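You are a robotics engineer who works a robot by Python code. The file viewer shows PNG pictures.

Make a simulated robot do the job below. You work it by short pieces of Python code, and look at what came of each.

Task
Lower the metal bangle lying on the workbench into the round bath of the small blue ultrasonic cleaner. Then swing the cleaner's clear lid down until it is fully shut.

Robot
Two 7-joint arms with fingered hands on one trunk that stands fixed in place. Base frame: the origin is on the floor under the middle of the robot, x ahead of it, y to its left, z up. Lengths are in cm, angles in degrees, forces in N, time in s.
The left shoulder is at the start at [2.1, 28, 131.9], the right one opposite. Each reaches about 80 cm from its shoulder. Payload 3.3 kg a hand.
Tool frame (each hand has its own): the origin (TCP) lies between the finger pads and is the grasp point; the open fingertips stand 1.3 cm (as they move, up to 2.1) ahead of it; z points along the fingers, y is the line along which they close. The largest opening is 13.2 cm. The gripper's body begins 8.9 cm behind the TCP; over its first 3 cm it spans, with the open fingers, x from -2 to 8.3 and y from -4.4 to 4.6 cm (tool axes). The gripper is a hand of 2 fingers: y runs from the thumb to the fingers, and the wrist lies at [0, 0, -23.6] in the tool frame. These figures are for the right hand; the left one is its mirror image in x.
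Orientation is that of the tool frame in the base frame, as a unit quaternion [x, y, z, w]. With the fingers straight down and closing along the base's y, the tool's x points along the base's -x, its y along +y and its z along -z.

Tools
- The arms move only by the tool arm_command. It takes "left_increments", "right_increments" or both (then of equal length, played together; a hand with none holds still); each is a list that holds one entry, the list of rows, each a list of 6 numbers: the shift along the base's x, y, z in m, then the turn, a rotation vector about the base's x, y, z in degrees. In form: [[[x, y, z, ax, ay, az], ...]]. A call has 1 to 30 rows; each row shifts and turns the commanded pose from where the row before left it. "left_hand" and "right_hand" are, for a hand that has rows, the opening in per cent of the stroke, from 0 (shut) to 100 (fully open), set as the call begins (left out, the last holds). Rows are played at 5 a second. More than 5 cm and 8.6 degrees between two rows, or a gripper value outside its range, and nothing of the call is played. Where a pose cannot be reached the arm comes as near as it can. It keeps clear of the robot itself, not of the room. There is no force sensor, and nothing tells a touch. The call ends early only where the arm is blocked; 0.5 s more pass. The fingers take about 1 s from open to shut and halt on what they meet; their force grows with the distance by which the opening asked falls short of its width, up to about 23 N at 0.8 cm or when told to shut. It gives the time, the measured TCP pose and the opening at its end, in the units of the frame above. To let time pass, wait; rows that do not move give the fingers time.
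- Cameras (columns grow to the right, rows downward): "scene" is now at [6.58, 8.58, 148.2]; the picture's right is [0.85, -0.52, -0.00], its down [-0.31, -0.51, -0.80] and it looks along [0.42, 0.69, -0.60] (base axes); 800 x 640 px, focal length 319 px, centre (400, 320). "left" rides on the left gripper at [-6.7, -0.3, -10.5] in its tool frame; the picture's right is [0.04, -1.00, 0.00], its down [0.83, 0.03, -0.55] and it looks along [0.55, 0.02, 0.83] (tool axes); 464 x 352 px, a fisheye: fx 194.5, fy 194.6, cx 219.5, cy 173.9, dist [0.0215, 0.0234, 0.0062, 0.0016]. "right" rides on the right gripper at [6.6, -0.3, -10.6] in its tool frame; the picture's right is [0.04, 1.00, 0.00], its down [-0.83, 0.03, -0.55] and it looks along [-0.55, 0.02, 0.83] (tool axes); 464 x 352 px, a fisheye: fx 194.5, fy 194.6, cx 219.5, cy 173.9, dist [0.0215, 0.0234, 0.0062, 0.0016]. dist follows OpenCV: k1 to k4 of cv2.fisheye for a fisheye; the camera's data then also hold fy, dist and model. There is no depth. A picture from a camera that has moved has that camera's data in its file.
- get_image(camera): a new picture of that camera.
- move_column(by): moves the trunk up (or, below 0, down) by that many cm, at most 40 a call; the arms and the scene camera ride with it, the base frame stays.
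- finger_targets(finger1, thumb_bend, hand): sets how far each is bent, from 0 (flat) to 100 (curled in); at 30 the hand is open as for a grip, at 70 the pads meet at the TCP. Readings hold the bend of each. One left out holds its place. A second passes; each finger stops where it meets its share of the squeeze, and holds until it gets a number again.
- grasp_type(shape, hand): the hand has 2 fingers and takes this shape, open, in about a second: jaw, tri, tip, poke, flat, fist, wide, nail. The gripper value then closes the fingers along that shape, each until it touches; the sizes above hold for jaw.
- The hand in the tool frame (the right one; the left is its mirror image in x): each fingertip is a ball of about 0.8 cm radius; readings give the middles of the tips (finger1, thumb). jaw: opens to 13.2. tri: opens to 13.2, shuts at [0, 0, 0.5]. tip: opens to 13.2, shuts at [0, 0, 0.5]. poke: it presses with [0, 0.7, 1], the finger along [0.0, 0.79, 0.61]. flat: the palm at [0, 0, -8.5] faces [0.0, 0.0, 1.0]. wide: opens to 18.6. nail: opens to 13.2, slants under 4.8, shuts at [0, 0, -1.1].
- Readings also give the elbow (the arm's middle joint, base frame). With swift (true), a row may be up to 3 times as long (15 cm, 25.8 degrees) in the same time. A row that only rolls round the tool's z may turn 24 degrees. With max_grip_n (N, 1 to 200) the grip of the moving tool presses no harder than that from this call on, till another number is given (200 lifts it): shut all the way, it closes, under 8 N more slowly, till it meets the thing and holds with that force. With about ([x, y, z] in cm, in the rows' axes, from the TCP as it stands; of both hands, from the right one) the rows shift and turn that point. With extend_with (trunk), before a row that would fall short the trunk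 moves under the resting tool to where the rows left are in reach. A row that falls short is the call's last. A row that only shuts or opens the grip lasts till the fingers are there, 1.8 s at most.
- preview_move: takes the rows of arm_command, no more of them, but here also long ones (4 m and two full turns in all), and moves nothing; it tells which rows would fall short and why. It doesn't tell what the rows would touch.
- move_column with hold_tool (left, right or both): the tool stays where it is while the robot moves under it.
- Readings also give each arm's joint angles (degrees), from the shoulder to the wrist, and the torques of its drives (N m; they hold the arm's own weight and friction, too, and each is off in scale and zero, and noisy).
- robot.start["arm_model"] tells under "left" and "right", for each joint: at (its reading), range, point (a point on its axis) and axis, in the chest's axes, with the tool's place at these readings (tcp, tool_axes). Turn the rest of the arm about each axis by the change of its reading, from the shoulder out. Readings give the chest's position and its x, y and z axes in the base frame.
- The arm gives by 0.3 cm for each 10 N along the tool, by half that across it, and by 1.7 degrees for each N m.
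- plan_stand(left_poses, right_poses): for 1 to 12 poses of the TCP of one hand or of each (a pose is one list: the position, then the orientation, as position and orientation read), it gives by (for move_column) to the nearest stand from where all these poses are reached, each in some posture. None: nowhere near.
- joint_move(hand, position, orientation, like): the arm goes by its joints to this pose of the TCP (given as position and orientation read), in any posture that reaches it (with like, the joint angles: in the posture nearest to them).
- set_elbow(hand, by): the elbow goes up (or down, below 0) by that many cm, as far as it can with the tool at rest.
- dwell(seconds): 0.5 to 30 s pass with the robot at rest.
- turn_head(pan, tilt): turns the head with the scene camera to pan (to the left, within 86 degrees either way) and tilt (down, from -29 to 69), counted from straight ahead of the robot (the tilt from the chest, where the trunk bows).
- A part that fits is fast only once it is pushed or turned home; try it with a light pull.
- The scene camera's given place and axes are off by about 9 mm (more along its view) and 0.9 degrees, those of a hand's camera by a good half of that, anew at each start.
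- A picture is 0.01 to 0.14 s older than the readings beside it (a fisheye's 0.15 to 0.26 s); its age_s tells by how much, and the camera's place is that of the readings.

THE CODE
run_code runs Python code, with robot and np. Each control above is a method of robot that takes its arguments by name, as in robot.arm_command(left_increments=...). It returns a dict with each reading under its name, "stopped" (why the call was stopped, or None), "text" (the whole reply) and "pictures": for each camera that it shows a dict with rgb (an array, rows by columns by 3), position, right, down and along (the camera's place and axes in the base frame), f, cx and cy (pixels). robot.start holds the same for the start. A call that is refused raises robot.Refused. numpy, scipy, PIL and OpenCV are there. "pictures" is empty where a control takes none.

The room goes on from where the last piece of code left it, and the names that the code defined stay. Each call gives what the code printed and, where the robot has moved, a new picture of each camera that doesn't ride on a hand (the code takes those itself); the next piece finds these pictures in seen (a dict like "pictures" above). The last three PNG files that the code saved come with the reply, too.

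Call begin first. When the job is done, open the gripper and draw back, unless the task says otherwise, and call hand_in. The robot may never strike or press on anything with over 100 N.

Request:
begin()

```text
The code runs in /workdir/runs/start0.
time_s: 0.0
left_position: [24.18, 33.1, 128.82]
left_orientation: [-0.001, 1.0, -0.001, 0.0]
left_gripper_width: 13.2
left_shape: jaw
left_bend: [30.0, 30.0]
left_fingertips: [[0.01, 7.39, 0.46], [-0.02, -7.49, 0.53]]
left_joint angles: [1.7, 143.9, 36.2, 124.0, -72.4, 61.0, -117.2]
left_joint torques: [4.31, 3.89, 2.63, -3.76, 0.02, 0.0, -0.02]
left_elbow: [4.03, 43.98, 156.62]
right_position: [34.73, 0.2, 132.67]
right_orientation: [0.0, 1.0, -0.001, 0.001]
right_gripper_width: 13.17
right_shape: jaw
right_bend: [30.0, 30.0]
right_fingertips: [[-0.03, 7.47, 0.56], [0.04, -7.42, 0.47]]
right_joint angles: [159.0, -17.8, -138.0, 68.6, -17.5, 83.7, 117.5]
right_joint torques: [7.08, 7.33, 0.11, -6.09, -0.04, 0.02, 0.01]
right_elbow: [13.75, -17.51, 156.22]
trunk travel left (down, up): [-60.0, 16.1]
chest position: [0.35, 0.2, 131.78]
chest axes: [[1.0, 0.0002, -0.0072], [-0.0002, 1.0, -0.0017], [0.0072, 0.0017, 1.0]]
head pan, tilt: [58.5, 36.4]
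at 0 s; pictures: scene
```

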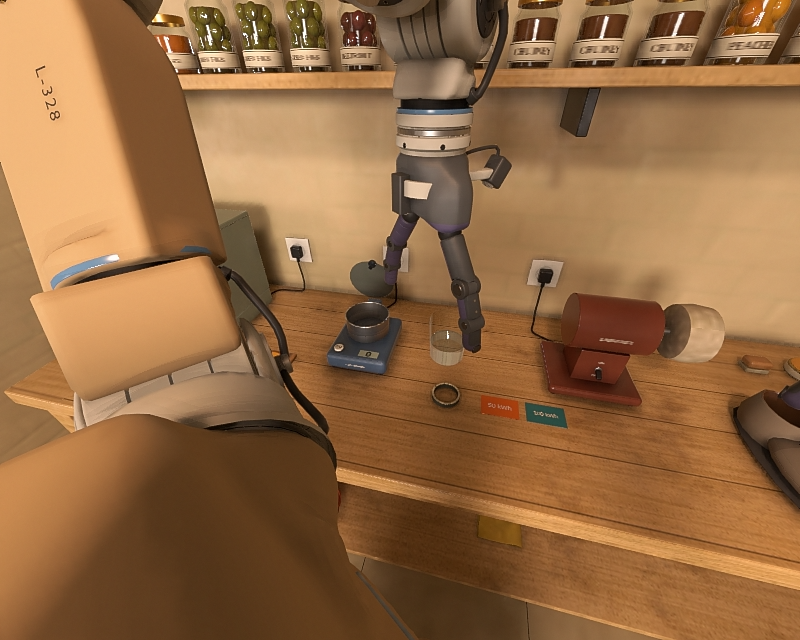

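```python
from PIL import Image
import cv2, json
print(robot.start.keys())
print(robot.start['text'] if 'text' in robot.start else '')
print(robot.start['arm_model'])
def save(p,name,scale=1,crop=None):
    im=Image.fromarray(np.asarray(p['rgb']).astype(np.uint8))
    if crop: im=im.crop(crop)
    if scale!=1: im=im.resize((int(im.width*scale),int(im.height*scale)),Image.LANCZOS)
    im.save(name)
P0=robot.start['pictures']['scene']
print({k:v for k,v in P0.items() if k!='rgb'})
r=robot.get_image(camera='left'); L0=r['pictures']['left']
print({k:v for k,v in L0.items() if k!='rgb'})
save(L0,'l.png',2)
r=robot.get_image(camera='right'); R0=r['pictures']['right']
save(R0,'r.png',2)
save(P0,'s.png',4,(300,230,540,440))
```

```text
dict_keys(['stopped', 'text', 'time_s', 'left_position', 'left_orientation', 'left_gripper_width', 'left_shape', 'left_bend', 'left_fingertips', 'left_joint angles', 'left_joint torques', 'left_elbow', 'right_position', 'right_orientation', 'right_gripper_width', 'right_shape', 'right_bend', 'right_fingertips', 'right_joint angles', 'right_joint torques', 'right_elbow', 'trunk travel left (down, up)', 'chest position', 'chest axes', 'head pan, tilt', 'pictures', 'arm_model'])
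time_s: 0.0
left_position: [24.18, 33.1, 128.82]
left_orientation: [-0.001, 1.0, -0.001, 0.0]
left_gripper_width: 13.2
left_shape: jaw
left_bend: [30.0, 30.0]
left_fingertips: [[0.01, 7.39, 0.46], [-0.02, -7.49, 0.53]]
left_joint angles: [1.7, 143.9, 36.2, 124.0, -72.4, 61.0, -117.2]
left_joint torques: [4.31, 3.89, 2.63, -3.76, 0.02, 0.0, -0.02]
left_elbow: [4.03, 43.98, 156.62]
right_position: [34.73, 0.2, 132.67]
right_orientation: [0.0, 1.0, -0.001, 0.001]
right_gripper_width: 13.17
right_shape: jaw
right_bend: [30.0, 30.0]
right_fingertips: [[-0.03, 7.47, 0.56], [0.04, -7.42, 0.47]]
right_joint angles: [159.0, -17.8, -138.0, 68.6, -17.5, 83.7, 117.5]
right_joint torques: [7.08, 7.33, 0.11, -6.09, -0.04, 0.02, 0.01]
right_elbow: [13.75, -17.51, 156.22]
trunk travel left (down, up): [-60.0, 16.1]
chest position: [0.35, 0.2, 131.78]
chest axes: [[1.0, 0.0002, -0.0072], [-0.0002, 1.0, -0.0017], [0.0072, 0.0017, 1.0]]
head pan, tilt: [58.5, 36.4]
{'left': {'at': [1.7, 143.91, 36.22, 123.95, -72.39, 61.01, -117.25], 'range': [[-66.0, 170.0], [-23.0, 147.0], [-147.0, 147.0], [2.0, 144.0], [-84.0, 84.0], [-115.0, 115.0], [-172.0, 172.0]], 'point': [[1.7, 21.19, 0.13], [1.7, 27.79, 0.14], [1.48, 32.93, 7.21], [3.2, 43.55, 24.75], [17.75, 29.83, 24.42], [23.28, 32.68, 21.04], [23.33, 32.69, 15.54]], 'axis': [[0.0, -1.0, -0.0017], [0.9995, 0.0, 0.032], [0.0259, -0.5877, -0.8087], [0.6058, 0.6527, -0.455], [-0.4227, -0.2205, -0.879], [-0.4592, 0.8883, -0.002], [-0.009, -0.0024, 1.0]], 'slides': [False, False, False, False, False, False, False], 'tcp': [23.49, 32.73, -2.59], 'tool_axes': [[-1.0, -0.0016, -0.009], [-0.0016, 1.0, 0.0024], [0.009, 0.0024, -1.0]]}, 'right': {'at': [158.99, -17.78, -137.98, 68.56, -17.53, 83.67, 117.48], 'range': [[-66.0, 170.0], [-23.0, 147.0], [-147.0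, 147.0], [2.0, 144.0], [-84.0, 84.0], [-115.0, 115.0], [-172.0, 172.0]], 'point': [[1.7, -21.65, 0.06], [1.7, -28.25, 0.04], [4.67, -25.6, 7.82], [13.35, -17.6, 24.68], [27.5, -3.49, 25.56], [33.75, -0.24, 24.84], [33.8, -0.23, 19.34]], 'axis': [[0.0, -1.0, -0.0017], [0.9343, 0.0006, -0.3564], [0.3394, 0.3038, 0.8902], [-0.7063, 0.7073, 0.0279], [0.0889, 0.0495, 0.9948], [-0.462, 0.8869, -0.0029], [0.009, 0.0014, -1.0]], 'slides': [False, False, False, False, False, False, False], 'tcp': [33.96, -0.21, 1.21], 'tool_axes': [[-1.0, -0.0006, -0.009], [-0.0006, 1.0, 0.0014], [0.009, 0.0014, -1.0]]}}
{'position': array([  6.58,   8.58, 148.2 ]), 'right': array([ 0.8531, -0.5217, -0.001 ]), 'down': array([-0.3117, -0.5081, -0.8029]), 'along': array([ 0.4184,  0.6853, -0.5961]), 'f': 318.7, 'cx': 400.0, 'cy': 320.0, 'age_s': 0.043}
{'position': array([ 30.9 ,  32.98, 139.29]), 'right': array([-3.970e-02, -9.992e-01,  9.000e-04]), 'down': array([-0.8322,  0.0336,  0.5534]), 'along': array([-0.553 ,  0.0212, -0.8329]), 'f': 194.5, 'cx': 219.5, 'cy': 173.9, 'fy': 194.6, 'dist': array([0.0215, 0.0234, 0.0062, 0.0016]), 'model': 'fisheye', 'age_s': 0.211}
at 0 s; pictures: l.png, r.png, s.png
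```

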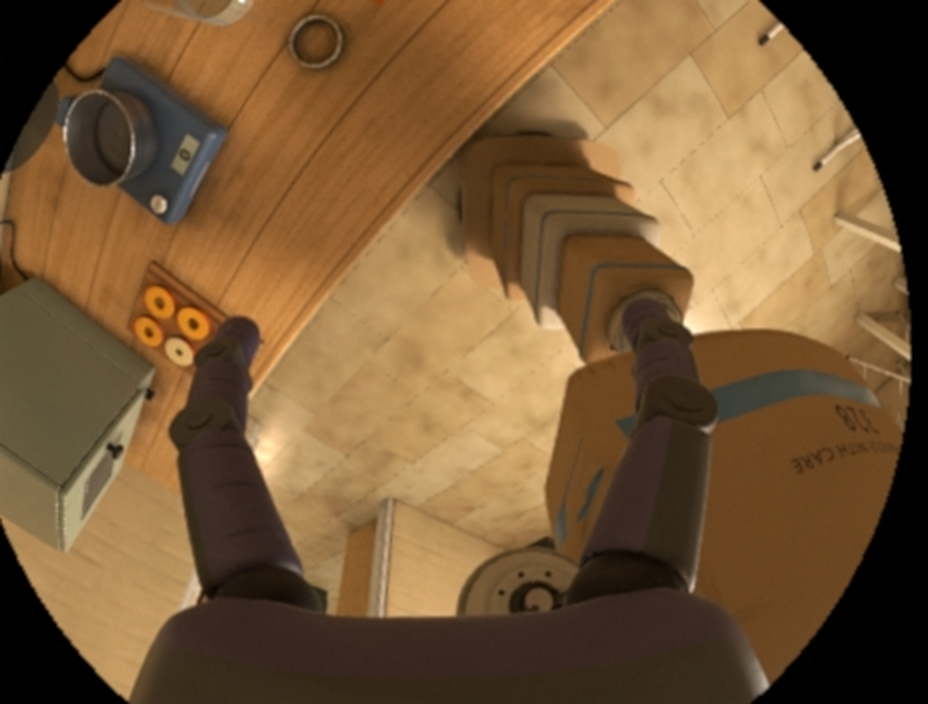

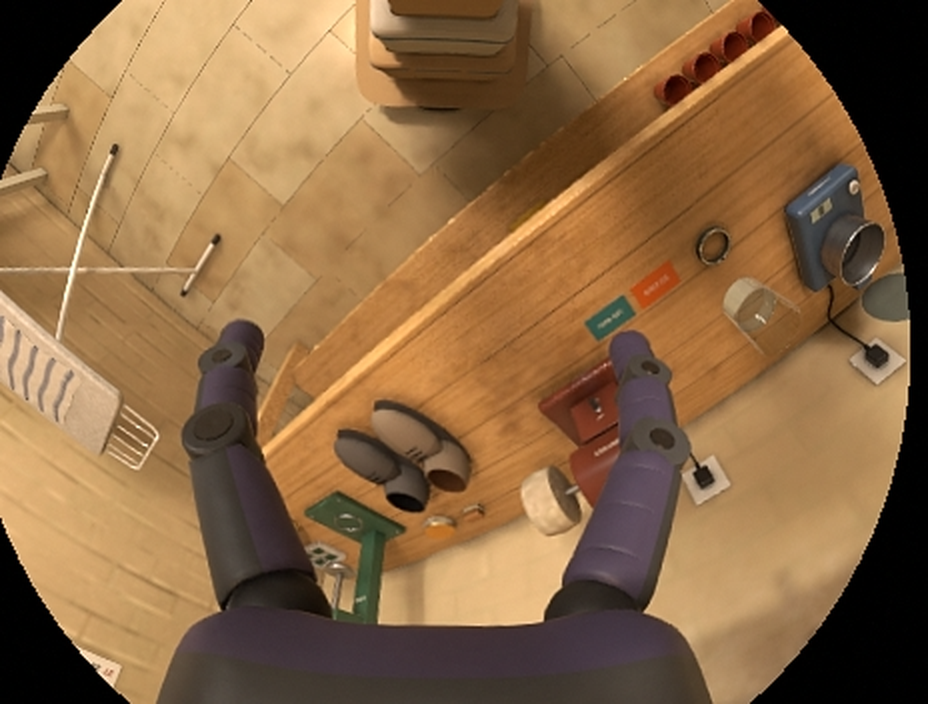

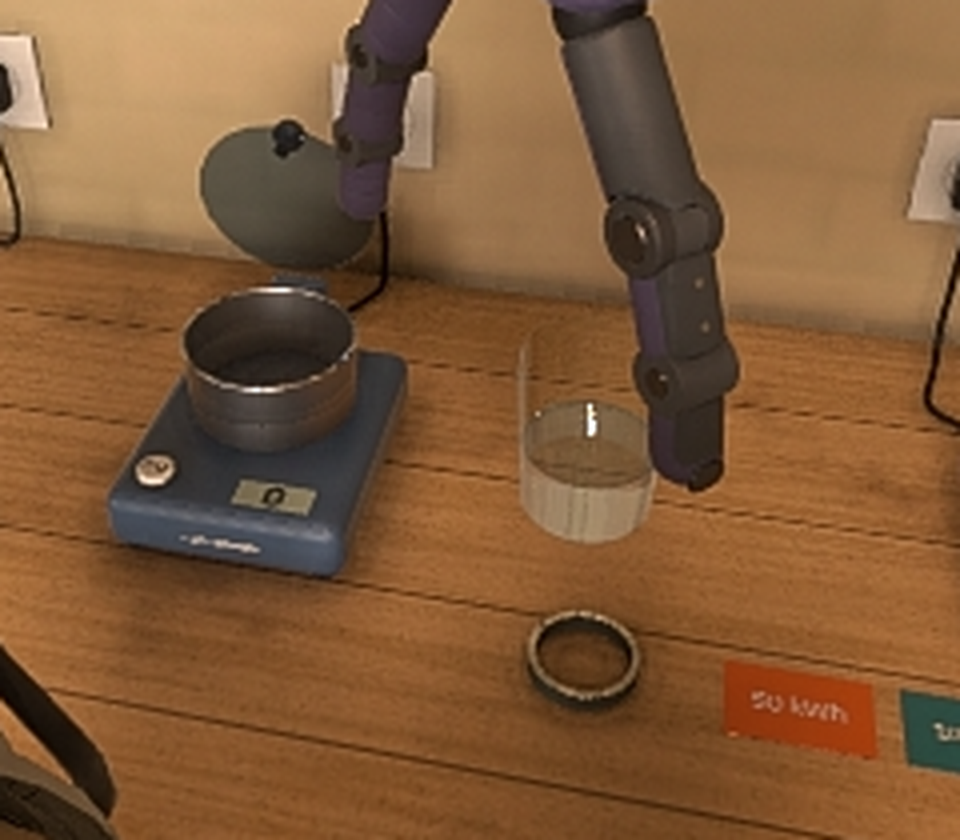

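```python
from scipy.spatial.transform import Rotation as Rot
def ray(p,u,v):
    if p.get('model')=='fisheye':
        K=np.array([[p['f'],0,p['cx']],[0,p['fy'],p['cy']],[0,0,1.]])
        x=(u-p['cx'])/p['f']; y=(v-p['cy'])/p['fy']
        td=np.hypot(x,y); th=td; k=p['dist']
        for i in range(20):
            f=th*(1+k[0]*th**2+k[1]*th**4+k[2]*th**6+k[3]*th**8)-td
            df=1+3*k[0]*th**2+5*k[1]*th**4+7*k[2]*th**6+9*k[3]*th**8
            th-=f/df
        s=np.sin(th)/max(td,1e-9)
        d=np.array([x*s,y*s,np.cos(th)])
    else:
        d=np.array([(u-p['cx'])/p['f'],(v-p['cy'])/p['f'],1.])
    w=d[0]*np.array(p['right'])+d[1]*np.array(p['down'])+d[2]*np.array(p['along'])
    return np.array(p['position'],float),w/np.linalg.norm(w)
def proj(p,X):
    X=np.atleast_2d(np.array(X,float))-np.array(p['position'])
    x=X@np.array(p['right']);y=X@np.array(p['down']);z=X@np.array(p['along'])
    if p.get('model')=='fisheye':
        r=np.hypot(x,y);th=np.arctan2(r,z);k=p['dist']
        td=th*(1+k[0]*th**2+k[1]*th**4+k[2]*th**6+k[3]*th**8)
        return np.c_[p['cx']+p['f']*td*x/np.maximum(r,1e-9),p['cy']+p['fy']*td*y/np.maximum(r,1e-9)]
    return np.c_[p['cx']+p['f']*x/z,p['cy']+p['f']*y/z]
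def tri(obs):
    A=np.zeros((3,3));b=np.zeros(3);rs=[]
    for p,u,v in obs:
        o,d=ray(p,u,v);M=np.eye(3)-np.outer(d,d);A+=M;b+=M@o;rs.append((o,M))
    X=np.linalg.solve(A,b)
    return X.round(2),[round(float(np.linalg.norm(M@(X-o))),2) for o,M in rs]
def onz(p,u,v,z):
    o,d=ray(p,u,v);return o+d*(z-o[2])/d[2]
print('bangle',tri([(P0,446,394.5),(L0,158.5,21),(R0,357,122.5)]))
print('bath rim',tri([(P0,367.5,314.5),(L0,51,68.5),(R0,431,125.5)]))
print('button',tri([(P0,338.5,347),(L0,79.5,102.5),(R0,427.5,93.5)]))
print('disp',tri([(P0,368.5,354),(L0,92.5,77),(R0,410.5,105.5)]))
print('glass',tri([(P0,447,347),(R0,376,152)]))
```

```text
bangle (array([41.8 , 46.56, 88.63]), [0.75, 0.54, 0.36])
bath rim (array([35.26, 72.77, 98.38]), [0.24, 0.45, 0.56])
button (array([25.2 , 70.38, 93.62]), [0.52, 0.4, 0.18])
disp (array([30.97, 64.85, 92.69]), [0.54, 0.43, 0.18])
glass (array([49.09, 55.  , 93.82]), [0.12, 0.12])
at 0 s; pictures: none, as the robot has not moved
```

```python
zt=87.7
for n,(u,v) in dict(e1=(340,461),e2=(800,575),w1=(275,288),w2=(800,340),w3=(520,314),base1=(328,366),base2=(384,374)).items():
    print(n,onz(P0,u,v,zt).round(1))
a=onz(P0,275,288,zt);b=onz(P0,800,340,zt)
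t=(b-a)/np.linalg.norm(b-a);n=np.array([-t[1],t[0],0]);print(t,n,n@a)
for u,v in [(200,90),(560,87),(790,87),(580,138),(580,88)]:
    o,d=ray(P0,u,v)
    for off in (0,15,20,25):
        s=(n@a-off-n@o)/(n@d);print(u,v,off,(o+s*d).round(1))
```

```text
e1 [14.2 44.1 87.7]
e2 [67.1 -9.8 87.7]
w1 [ 20.1 119.1  87.7]
w2 [143.8   8.5  87.7]
w3 [84.2 60.4 87.7]
base1 [21.9 70.6 87.7]
base2 [33.3 60.3 87.7]
[ 0.74544961 -0.66656198  0.        ] [0.66656198 0.74544961 0.        ] 102.17847051508026
200 90 0 [ 15.6 123.2 146.9]
200 90 15 [ 14.1 104.4 147.1]
200 90 20 [ 13.6  98.1 147.2]
200 90 25 [ 13.1  91.8 147.2]
560 87 0 [ 81.6  64.1 147.5]
560 87 15 [ 69.3  55.  147.6]
560 87 20 [ 65.2  51.9 147.7]
560 87 25 [ 61.1  48.9 147.7]
790 87 0 [114.   35.2 147.5]
790 87 15 [ 96.3  30.8 147.7]
790 87 20 [ 90.5  29.3 147.7]
790 87 25 [ 84.6  27.9 147.7]
580 138 0 [ 86.9  59.3 137.9]
580 138 15 [ 73.8  51.  139.6]
580 138 20 [ 69.4  48.2 140.2]
580 138 25 [ 65.   45.4 140.7]
580 88 0 [ 84.7  61.3 147.4]
580 88 15 [ 71.9  52.7 147.5]
580 88 20 [ 67.6  49.8 147.5]
580 88 25 [ 63.4  46.9 147.6]
at 0 s; pictures: none, as the robot has not moved
```

```python
S=dict(robot.start)
def upd(r):
    for k,v in r.items():
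        if k not in('pictures','text'): S[k]=v
    return r
def pose(h='left'):
    return np.array(S[h+'_position'],float),Rot.from_quat(S[h+'_orientation'])
def Rdown(yaw):
    # yaw: direction of tool x in base, fingers down
    a=np.radians(yaw);x=np.array([np.cos(a),np.sin(a),0]);z=np.array([0,0,-1.]);y=np.cross(z,x)
    return Rot.from_matrix(np.c_[x,y,z])
def rows_to(p,R=None,h='left',step=3.0,astep=6.0,frm=None):
    p0,R0_=frm if frm else pose(h)
    if R is None: R=R0_
    dp=np.array(p,float)-p0; rv=np.degrees((R*R0_.inv()).as_rotvec())
    n=max(1,int(np.ceil(max(np.linalg.norm(dp)/step,np.linalg.norm(rv)/astep))))
    return [list(map(float,np.r_[dp/100/n,rv/n]))]*n
def status(h='left'):
    print('t',S['time_s'],'stopped',S.get('stopped'),'| pos',S[h+'_position'],'q',S[h+'_orientation'],'w',S[h+'_gripper_width'],'\n  joints',S[h+'_joint angles'],'elbow',S[h+'_elbow'],'tq',S[h+'_joint torques'])
def play(rows,h='left',grip=None,**kw):
    for i in range(0,len(rows),30):
        a={h+'_increments':[rows[i:i+30]]}
        if grip is not None: a[h+'_hand']=grip
        r=upd(robot.arm_command(**a,**kw))
        if r['stopped']: print('STOPPED',r['stopped']);break
    status(h);return r
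def go(p,R=None,h='left',step=3.0,astep=6.0,grip=None,**kw):
    return play(rows_to(p,R,h,step,astep),h,grip,**kw)
def pic(c,name=None,scale=2,crop=None):
    r=robot.get_image(camera=c);p=r['pictures'][c]
    if name: save(p,name,scale,crop)
    return p
rows=rows_to([34,47,108],Rdown(180))
print(robot.preview_move(left_increments=[rows])['text'])
```

```text
every row is in reach
left fingertips at the last pose, as now bent (base frame): [[33.8, 54.3, 107.7], [33.8, 39.4, 107.6]]
at 0 s; pictures: scene
```

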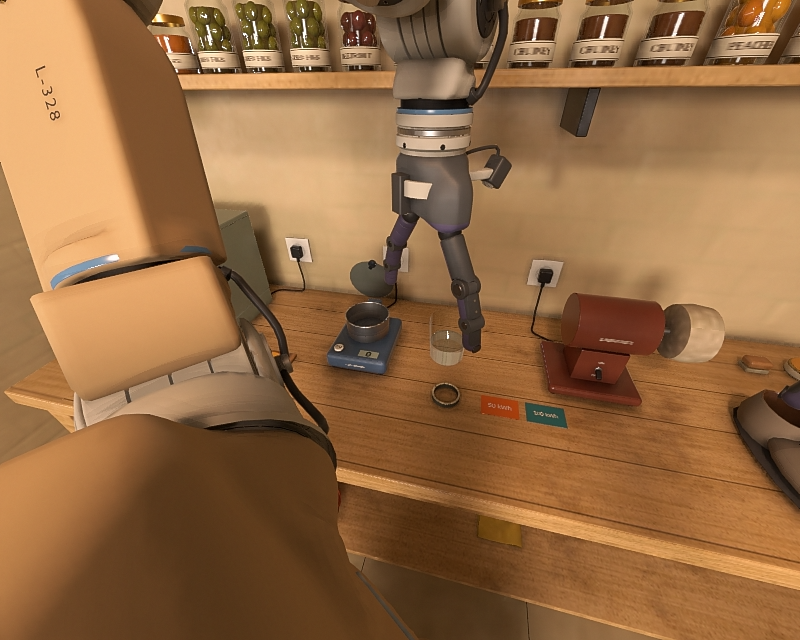

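```python
go([38,46,110],Rdown(180))
L1=pic('left','l.png',2)
```

```text
t 3.0 stopped None | pos [37.92, 45.83, 110.17] q [-0.001, 1.0, -0.001, 0.0] w 13.2 
  joints [-35.8, 137.3, 17.1, 98.2, -55.2, 31.9, -138.9] elbow [17.3, 47.1, 148.06] tq [9.51, 6.1, 4.04, -2.74, 0.01, 0.11, -0.01]
at 3 s; pictures: scene, l.png
```

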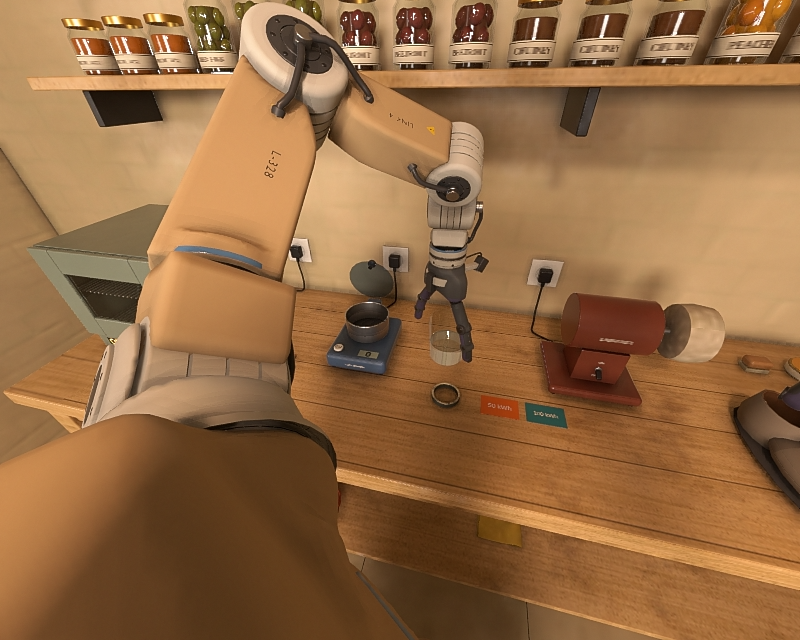

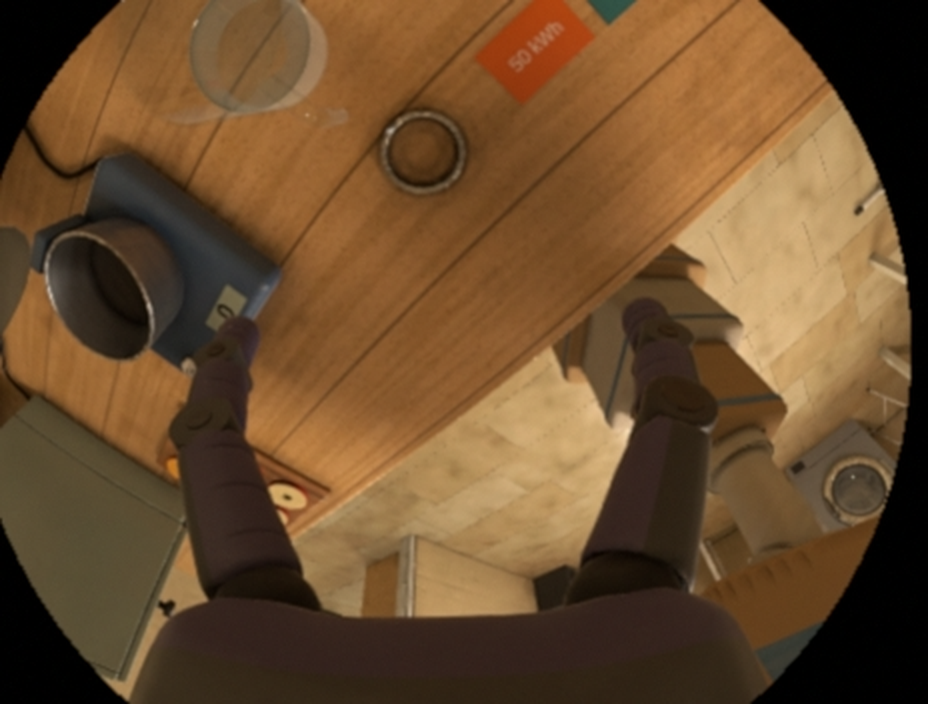

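```python
p0,R_=pose()
rows=[[0,0,0,0,0,228/15]]*15
print(robot.preview_move(left_increments=[rows])['text'])
play(rows)
L2=pic('left','l.png',2)
```

```text
every row is in reach
left fingertips at the last pose, as now bent (base frame): [[43.4, 41.0, 109.6], [32.3, 50.9, 109.6]]
t 6.5 stopped None | pos [37.94, 45.85, 110.22] q [0.913, 0.408, -0.002, 0.001] w 13.2 
  joints [-42.2, 130.1, 32.9, 95.3, -70.2, 26.7, 83.4] elbow [17.41, 49.25, 145.09] tq [10.07, 5.89, 4.63, -1.78, 0.05, 0.1, -0.05]
at 6 s; pictures: scene, l.png
```

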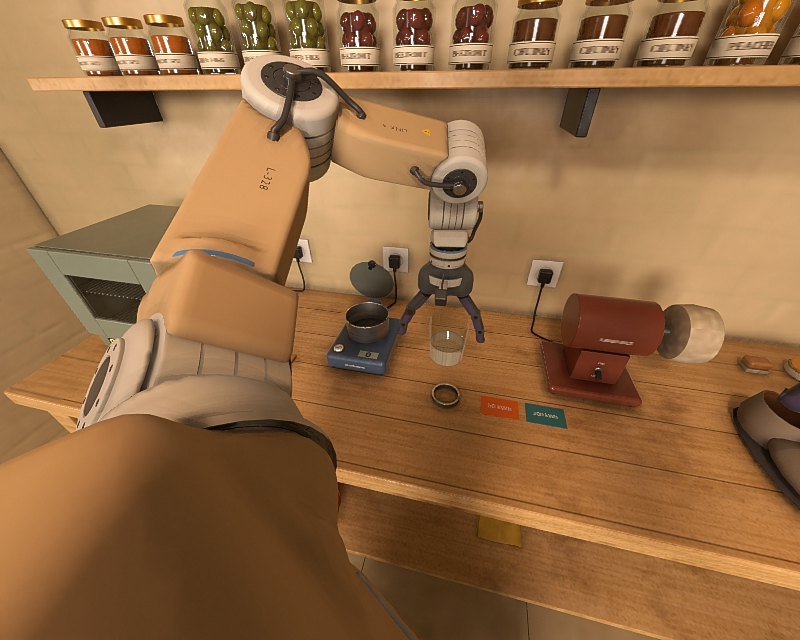

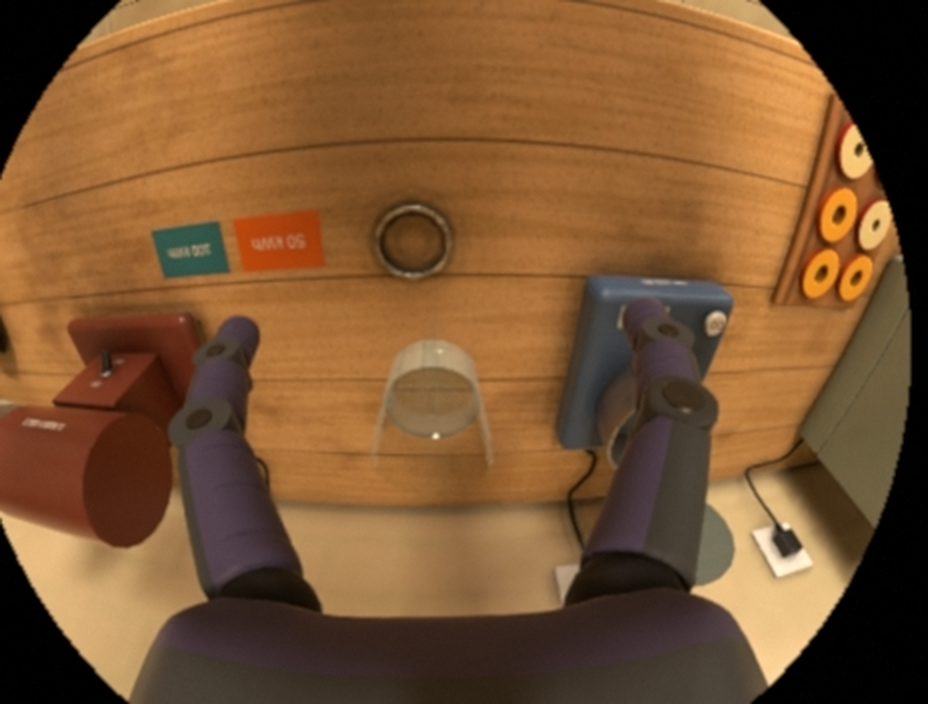

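```python
print('bangle',tri([(L1,423.5/2,152/2),(L2,413.5/2,241/2)]),tri([(L1,423.5/2,152/2),(L2,413.5/2,241/2),(L0,158.5,21)]))
for u,v in [(100,192),(400,141),(800,184)]: print(onz(L2,u/2,v/2,87.7).round(1))
for u,v in [(290,502),(430,506),(560,502)]: print('wall',onz(L2,u/2,v/2,87.7).round(1))
go([27,62,112],Rdown(46))
L3=pic('left','l.png',2)
```

```text
bangle (array([41.73, 46.77, 89.54]), [0.05, 0.05]) (array([41.67, 46.81, 89.48]), [0.11, 0.06, 0.14])
[59.9 18.9 87.7]
[36.8 40.3 87.7]
[ 7.2 68.4 87.7]
wall [85.2 61.1 87.7]
wall [68.9 75.9 87.7]
wall [54.8 89.8 87.7]
t 8.3 stopped None | pos [26.95, 62.18, 111.86] q [0.921, 0.389, 0.002, 0.001] w 13.2 
  joints [-9.2, 122.1, -10.7, 87.6, -69.0, 32.3, 49.3] elbow [7.43, 53.12, 146.08] tq [5.69, 11.45, 4.44, -2.26, 0.05, -0.09, 0.03]
at 8 s; pictures: scene, l.png
```

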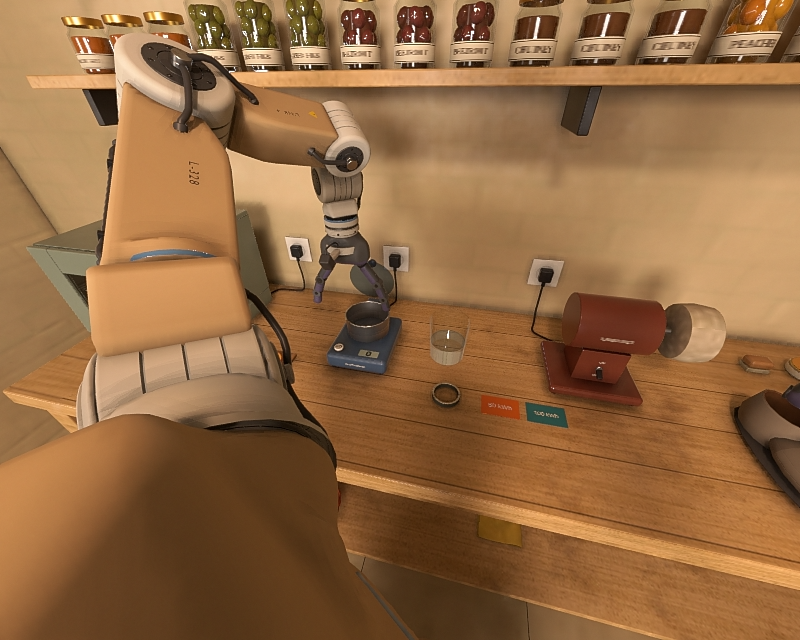

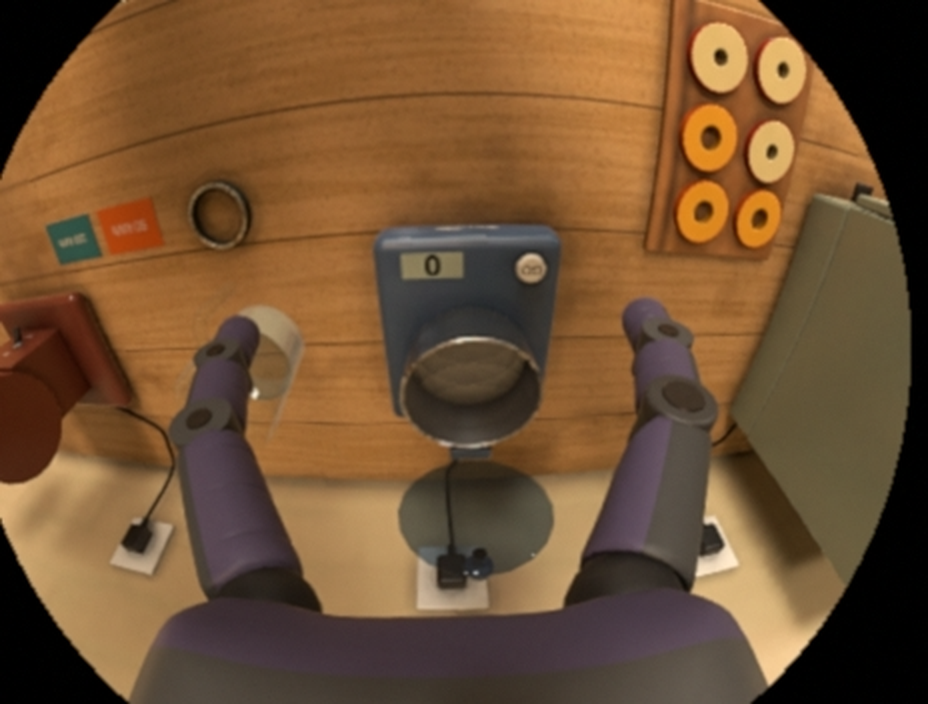

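```python
P1=pic('scene')
r=upd(robot.move_column(by=-10,hold_tool='left'));status();print(S['chest position'],S['chest axes'],S['right_position'])
P2=pic('scene')
print(P1['position'],P2['position'])
save(L3,'l.png',5,(170,100,300,310))
```

```text
t 10.3 stopped None | pos [26.95, 62.08, 112.01] q [0.921, 0.39, 0.003, -0.002] w 13.2 
  joints [-8.5, 135.3, -11.9, 78.4, -75.5, 48.1, 39.9] elbow [8.51, 49.04, 141.66] tq [5.49, 9.63, 3.46, -2.78, 0.08, -0.1, 0.05]
[0.7, 0.39, 122.09] [[0.9998, -0.0001, -0.0218], [0.0, 1.0, -0.0026], [0.0218, 0.0026, 0.9998]] [34.69, 0.34, 122.53]
[  6.59   8.77 148.04] [  7.06   8.68 138.41]
at 10 s; pictures: scene, l.png
```

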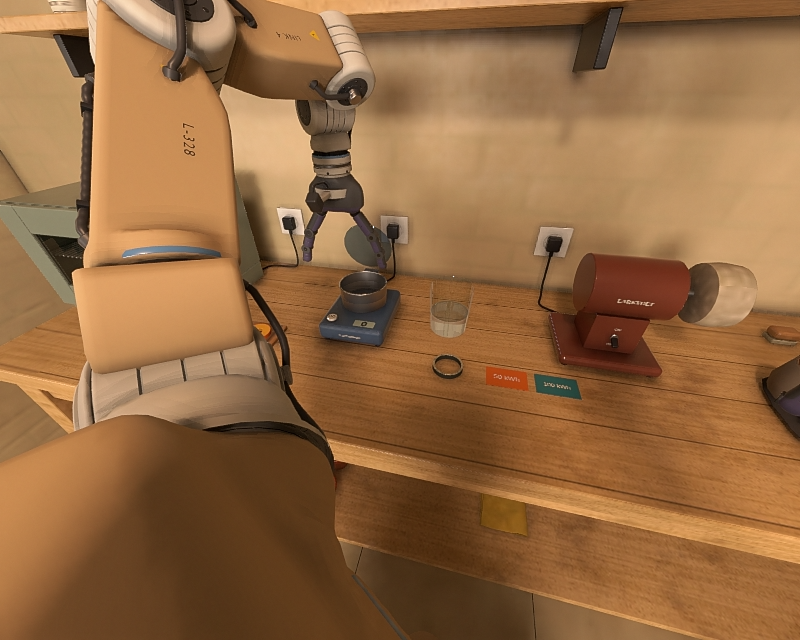

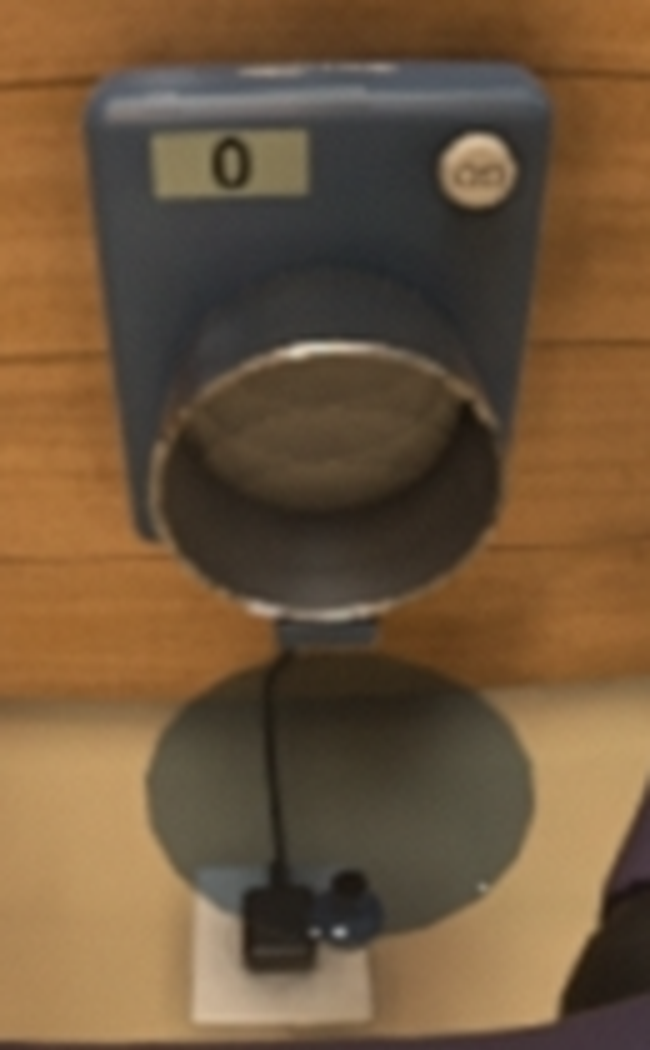

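```python
save(P2,'s.png',2,(300,0,800,120))
save(P2,'s2.png',6,(300,210,480,390))
save(P1,'s1.png',2,(300,50,800,170))
nn=np.array([0.69,0.723,0])
for o in [[(P1,600,88),(P2,622,8)],[(P1,586,136),(P2,606,68)],[(P1,560,127),(P2,573,70)]]:
    X,e=tri(o);print(X,e,X@nn)
```

```text
[ 69.54  47.54 147.33] [0.01, 0.01] 82.35401999999999
[ 69.74  47.44 140.33] [0.11, 0.11] 82.41972
[ 77.43  58.73 140.42] [0.02, 0.02] 95.88849
at 10 s; pictures: s.png, s2.png, s1.png
```

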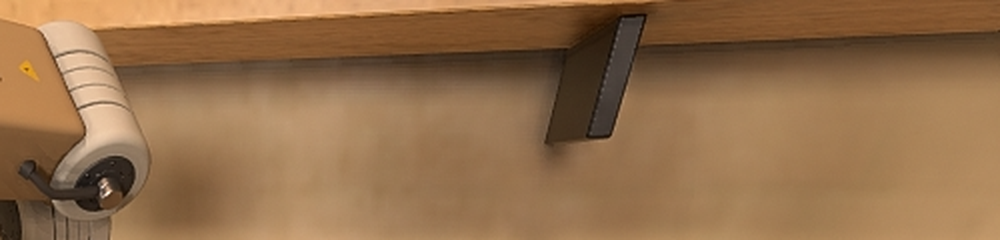

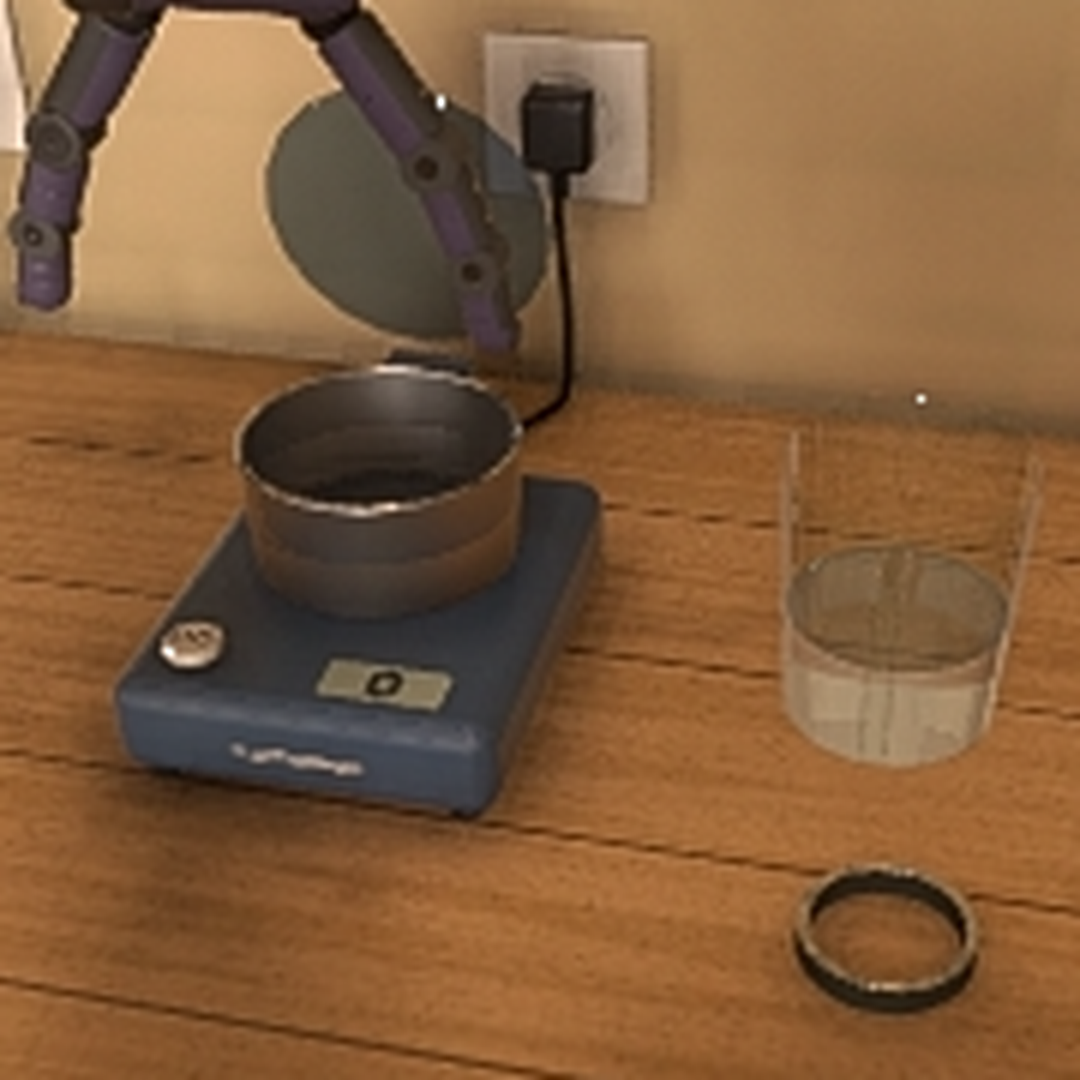

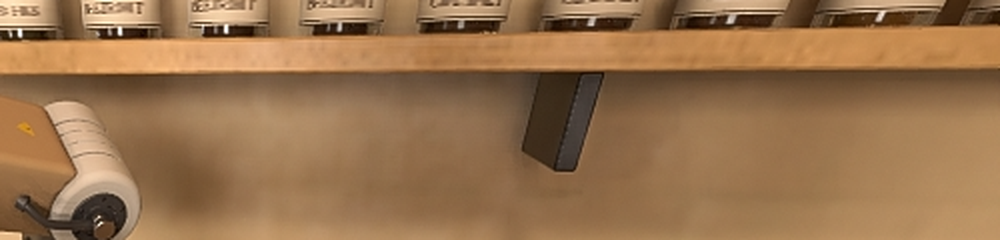

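```python
go([31,68,109],Rdown(46))
L4=pic('left','l4.png',2)
go([40,63,110],Rdown(100))
L5=pic('left','l5.png',2)
```

```text
t 11.4 stopped None | pos [30.92, 68.06, 108.84] q [0.922, 0.388, -0.003, 0.002] w 13.2 
  joints [-35.2, 136.4, -15.9, 50.8, -63.2, 65.3, 33.4] elbow [16.63, 48.65, 136.85] tq [8.96, 8.71, 1.44, -3.92, -0.05, 0.01, 0.04]
t 15.8 stopped None | pos [40.08, 62.97, 110.13] q [0.642, 0.767, -0.001, 0.001] w 13.2 
  joints [-42.1, 147.4, -39.3, 50.8, 30.7, 75.2, 171.1] elbow [20.33, 45.31, 137.42] tq [10.76, 7.54, -0.44, -4.36, 0.03, -0.01, -0.04]
at 16 s; pictures: scene, l4.png, l5.png
```

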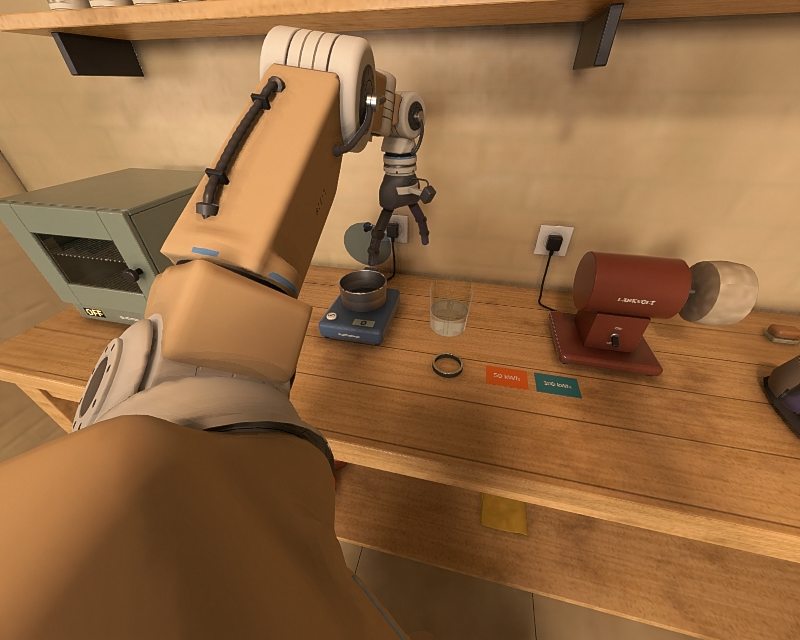

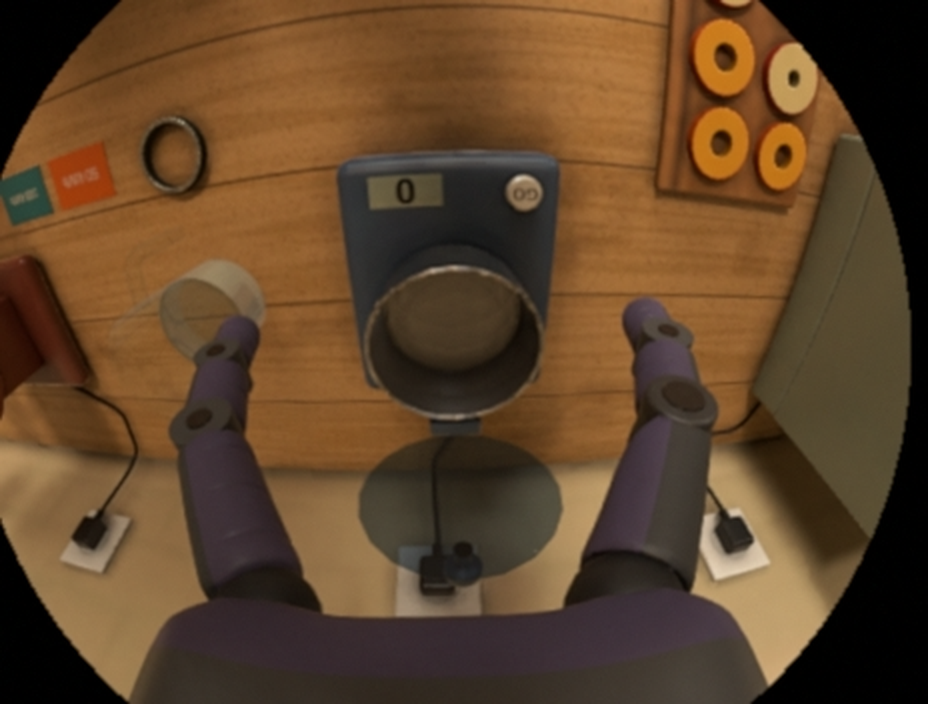

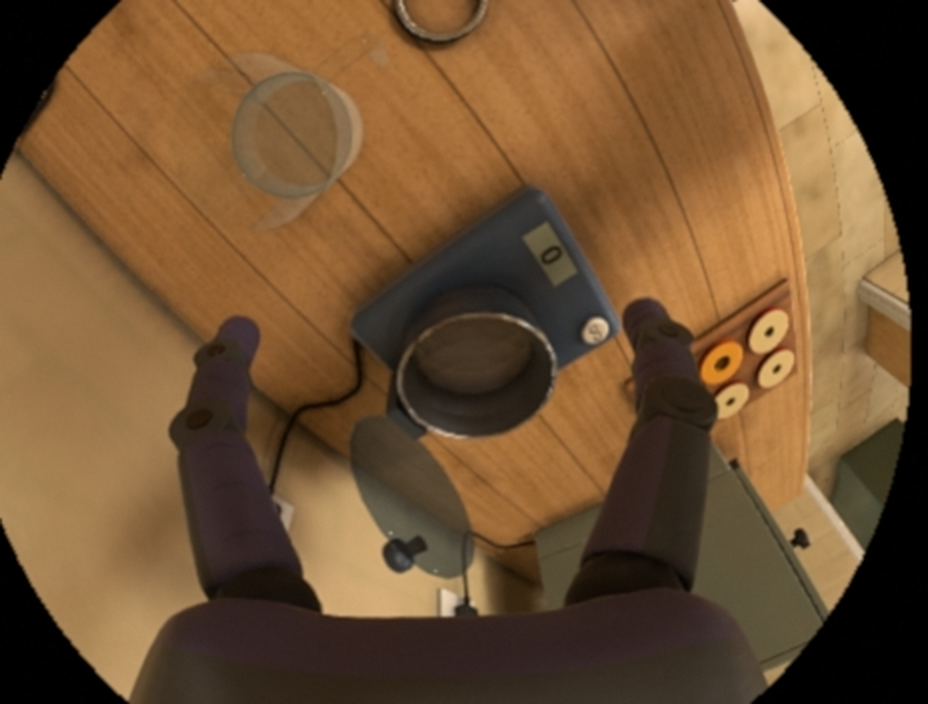

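```python
from scipy.optimize import least_squares
def circ(c,r,nv=(0,0,1),n=360):
    nv=np.array(nv,float);nv/=np.linalg.norm(nv)
    a=np.cross(nv,[1,0,0.01]);a/=np.linalg.norm(a);b=np.cross(nv,a)
    t=np.linspace(0,2*np.pi,n)[:,None]
    return np.array(c)+r*(np.cos(t)*a+np.sin(t)*b)
def cres(p,pts,c,r,nv=(0,0,1)):
    q=proj(p,circ(c,r,nv,720));pts=np.array(pts,float)
    d=np.linalg.norm(pts[:,None]-q[None],axis=2);i=d.argmin(1)
    tg=q[(i+1)%719]-q[(i-1)%719];tg/=np.linalg.norm(tg,axis=1)[:,None]
    e=pts-q[i];return e[:,0]*tg[:,1]-e[:,1]*tg[:,0]
h2=lambda l:[(u/2-0.5,v/2-0.5) for u,v in l]
rim={'L3':(L3,h2([(470,338),(402,396),(541,392),(472,446),(425,354),(520,354)])),
 'L4':(L4,h2([(455,268),(366,342),(543,342),(455,417),(390,292),(520,292)])),
 'L5':(L5,h2([(480,314),(399,376),(555,370),(470,436)])),
 'L1':(L1,h2([(47,266),(152,320),(124,358),(72,233)]))}
f=lambda x:np.concatenate([cres(p,pts,x[:3],x[3]) for p,pts in rim.values()])
s=least_squares(f,[35,73,98,5.5]);print('rim',s.x.round(2),s.fun.round(1));RIM=s.x
lid={'L3':(L3,h2([(399,516),(554,516),(475,461),(475,575)])),
 'L4':(L4,h2([(359,505),(563,507),(458,435),(460,579),(390,453),(530,453)])),
 'L5':(L5,h2([(350,447),(372,416),(473,545),(452,578),(443,470),(375,520)]))}
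def nvf(a,b): 
    a,b=np.radians([a,b]);return np.array([np.cos(a)*np.cos(b),np.sin(a)*np.cos(b),np.sin(b)])
f=lambda x:np.concatenate([cres(p,pts,x[:3],x[3],nvf(x[4],x[5])) for p,pts in lid.values()])
s=least_squares(f,[41,79,105,5.8,48,-15]);print('lid',s.x.round(2),s.fun.round(1));LID=s.x
T=lambda p,u,v:(p,u/2-.5,v/2-.5)
print('knob ball',tri([T(L3,479,566),T(L4,463,566),T(L5,398,555)]))
print('knob foot',tri([T(L3,480,553),T(L4,463,549),T(L5,420,544)]))
print('button',tri([T(L3,531,269),T(L4,524,193),T(L5,596,330)]))
print('disp',tri([T(L3,432,265),T(L4,405,191),T(L5,551,254)]))
print('bangle',tri([T(L3,219,215),T(L4,174,155),T(L2,413.5,241),T(L1,423.5,152)]))
save(L4,'l4.png',6,(160,110,300,310));save(L5,'l5.png',6,(160,130,300,310))
```

```text
rim [35.72 73.95 98.15  5.8 ] [-1.   0.2  0.1  0.1 -0.5  0.5  1.   0.2 -0.8 -1.1  0.7  0.5 -0.9 -1.2
  0.4  1.1  0.3 -0.7 -1.2  1.7]
lid [ 39.61  78.04 105.33   6.16  45.36   9.98] [ 0.  -0.2  0.3 -0.5 -0.2  0.4 -0.5  0.5  0.3 -0.4  0.1  0.1  0.1 -0.3
  0.4 -0. ]
knob ball (array([ 40.57,  79.01, 109.57]), [0.04, 0.03, 0.0])
knob foot (array([ 39.34,  77.77, 109.33]), [0.05, 0.06, 0.01])
button (array([25.58, 70.86, 93.18]), [0.03, 0.15, 0.13])
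disp (array([31.2 , 65.11, 92.39]), [0.06, 0.14, 0.08])
bangle (array([42.02, 47.02, 88.31]), [0.08, 0.37, 0.11, 0.34])
at 16 s; pictures: l4.png, l5.png
```

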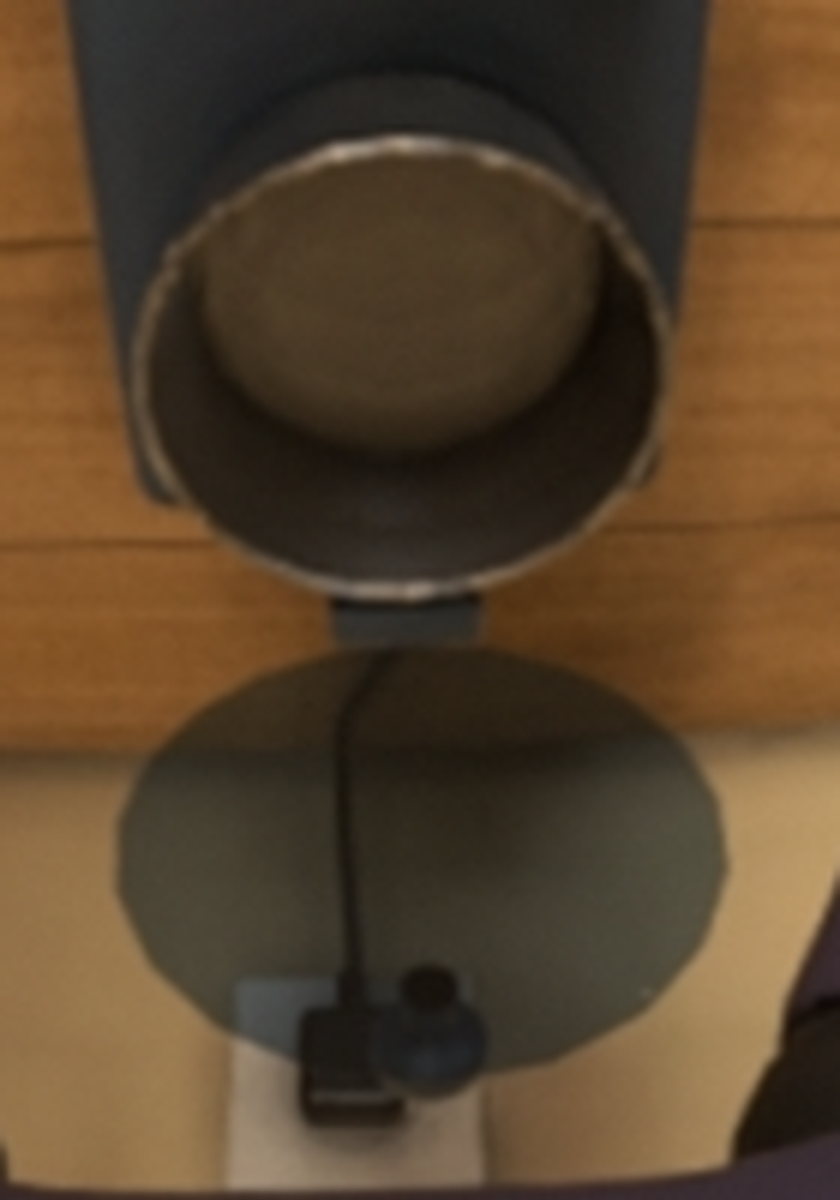

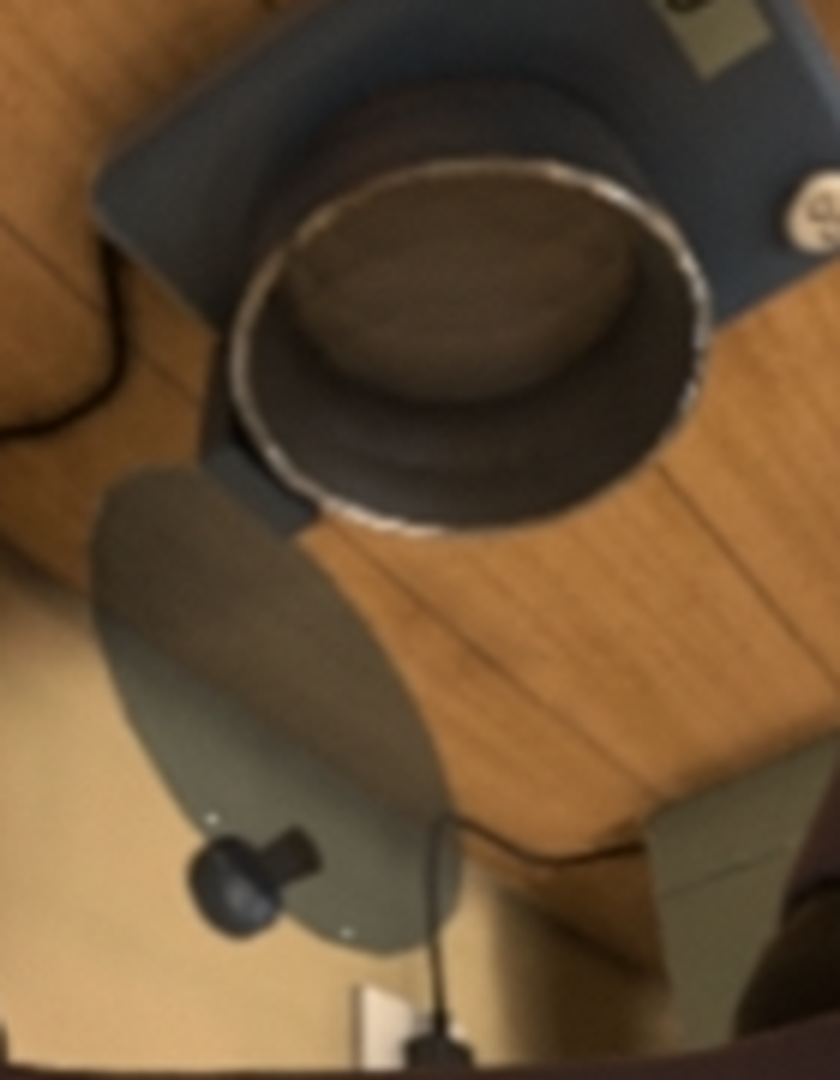

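```python
go([33,52,110],Rdown(46))
r=upd(robot.move_column(by=10,hold_tool='left'));status()
go([39,44,101],Rdown(46))
L6=pic('left','l6.png',2)
play([[0]*6]*5,grip=22)
print(S['left_fingertips'],S['left_bend'])
L7=pic('left','l7.png',2)
P3=pic('scene','s.png',6,(390,260,510,430))
```

```text
t 16.4 stopped None | pos [40.11, 62.82, 110.25] q [0.648, 0.762, -0.002, 0.0] w 13.2 
  joints [-41.9, 147.6, -39.4, 51.2, 31.0, 75.2, 170.6] elbow [20.1, 45.1, 137.62] tq [10.16, 6.76, -0.27, -4.73, -0.05, 0.11, -0.06]
t 18.6 stopped None | pos [40.09, 62.82, 110.21] q [0.647, 0.762, -0.002, 0.0] w 13.2 
  joints [-53.9, 147.4, -40.7, 57.2, 34.4, 59.1, 171.6] elbow [22.43, 45.0, 143.69] tq [10.63, 5.48, -1.06, -4.4, 0.01, 0.06, -0.05]
t 22.9 stopped None | pos [39.01, 44.01, 101.0] q [0.92, 0.392, -0.001, -0.001] w 13.2 
  joints [-53.5, 135.5, 25.0, 96.6, -50.0, 20.6, 91.1] elbow [21.07, 47.75, 142.58] tq [10.57, 4.41, 3.84, -1.92, 0.03, 0.09, -0.07]
t 25.9 stopped None | pos [39.0, 44.03, 101.0] q [0.92, 0.392, -0.001, -0.001] w 2.82 
  joints [-53.5, 135.5, 25.0, 96.6, -50.0, 20.6, 91.1] elbow [21.07, 47.75, 142.58] tq [11.11, 4.07, 4.0, -1.82, -0.01, 0.02, -0.02]
[[0.03, 2.2, 0.49], [0.04, -2.36, 0.4]] [61.0, 62.0]
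at 26 s; pictures: scene, l6.png, l7.png, s.png
```

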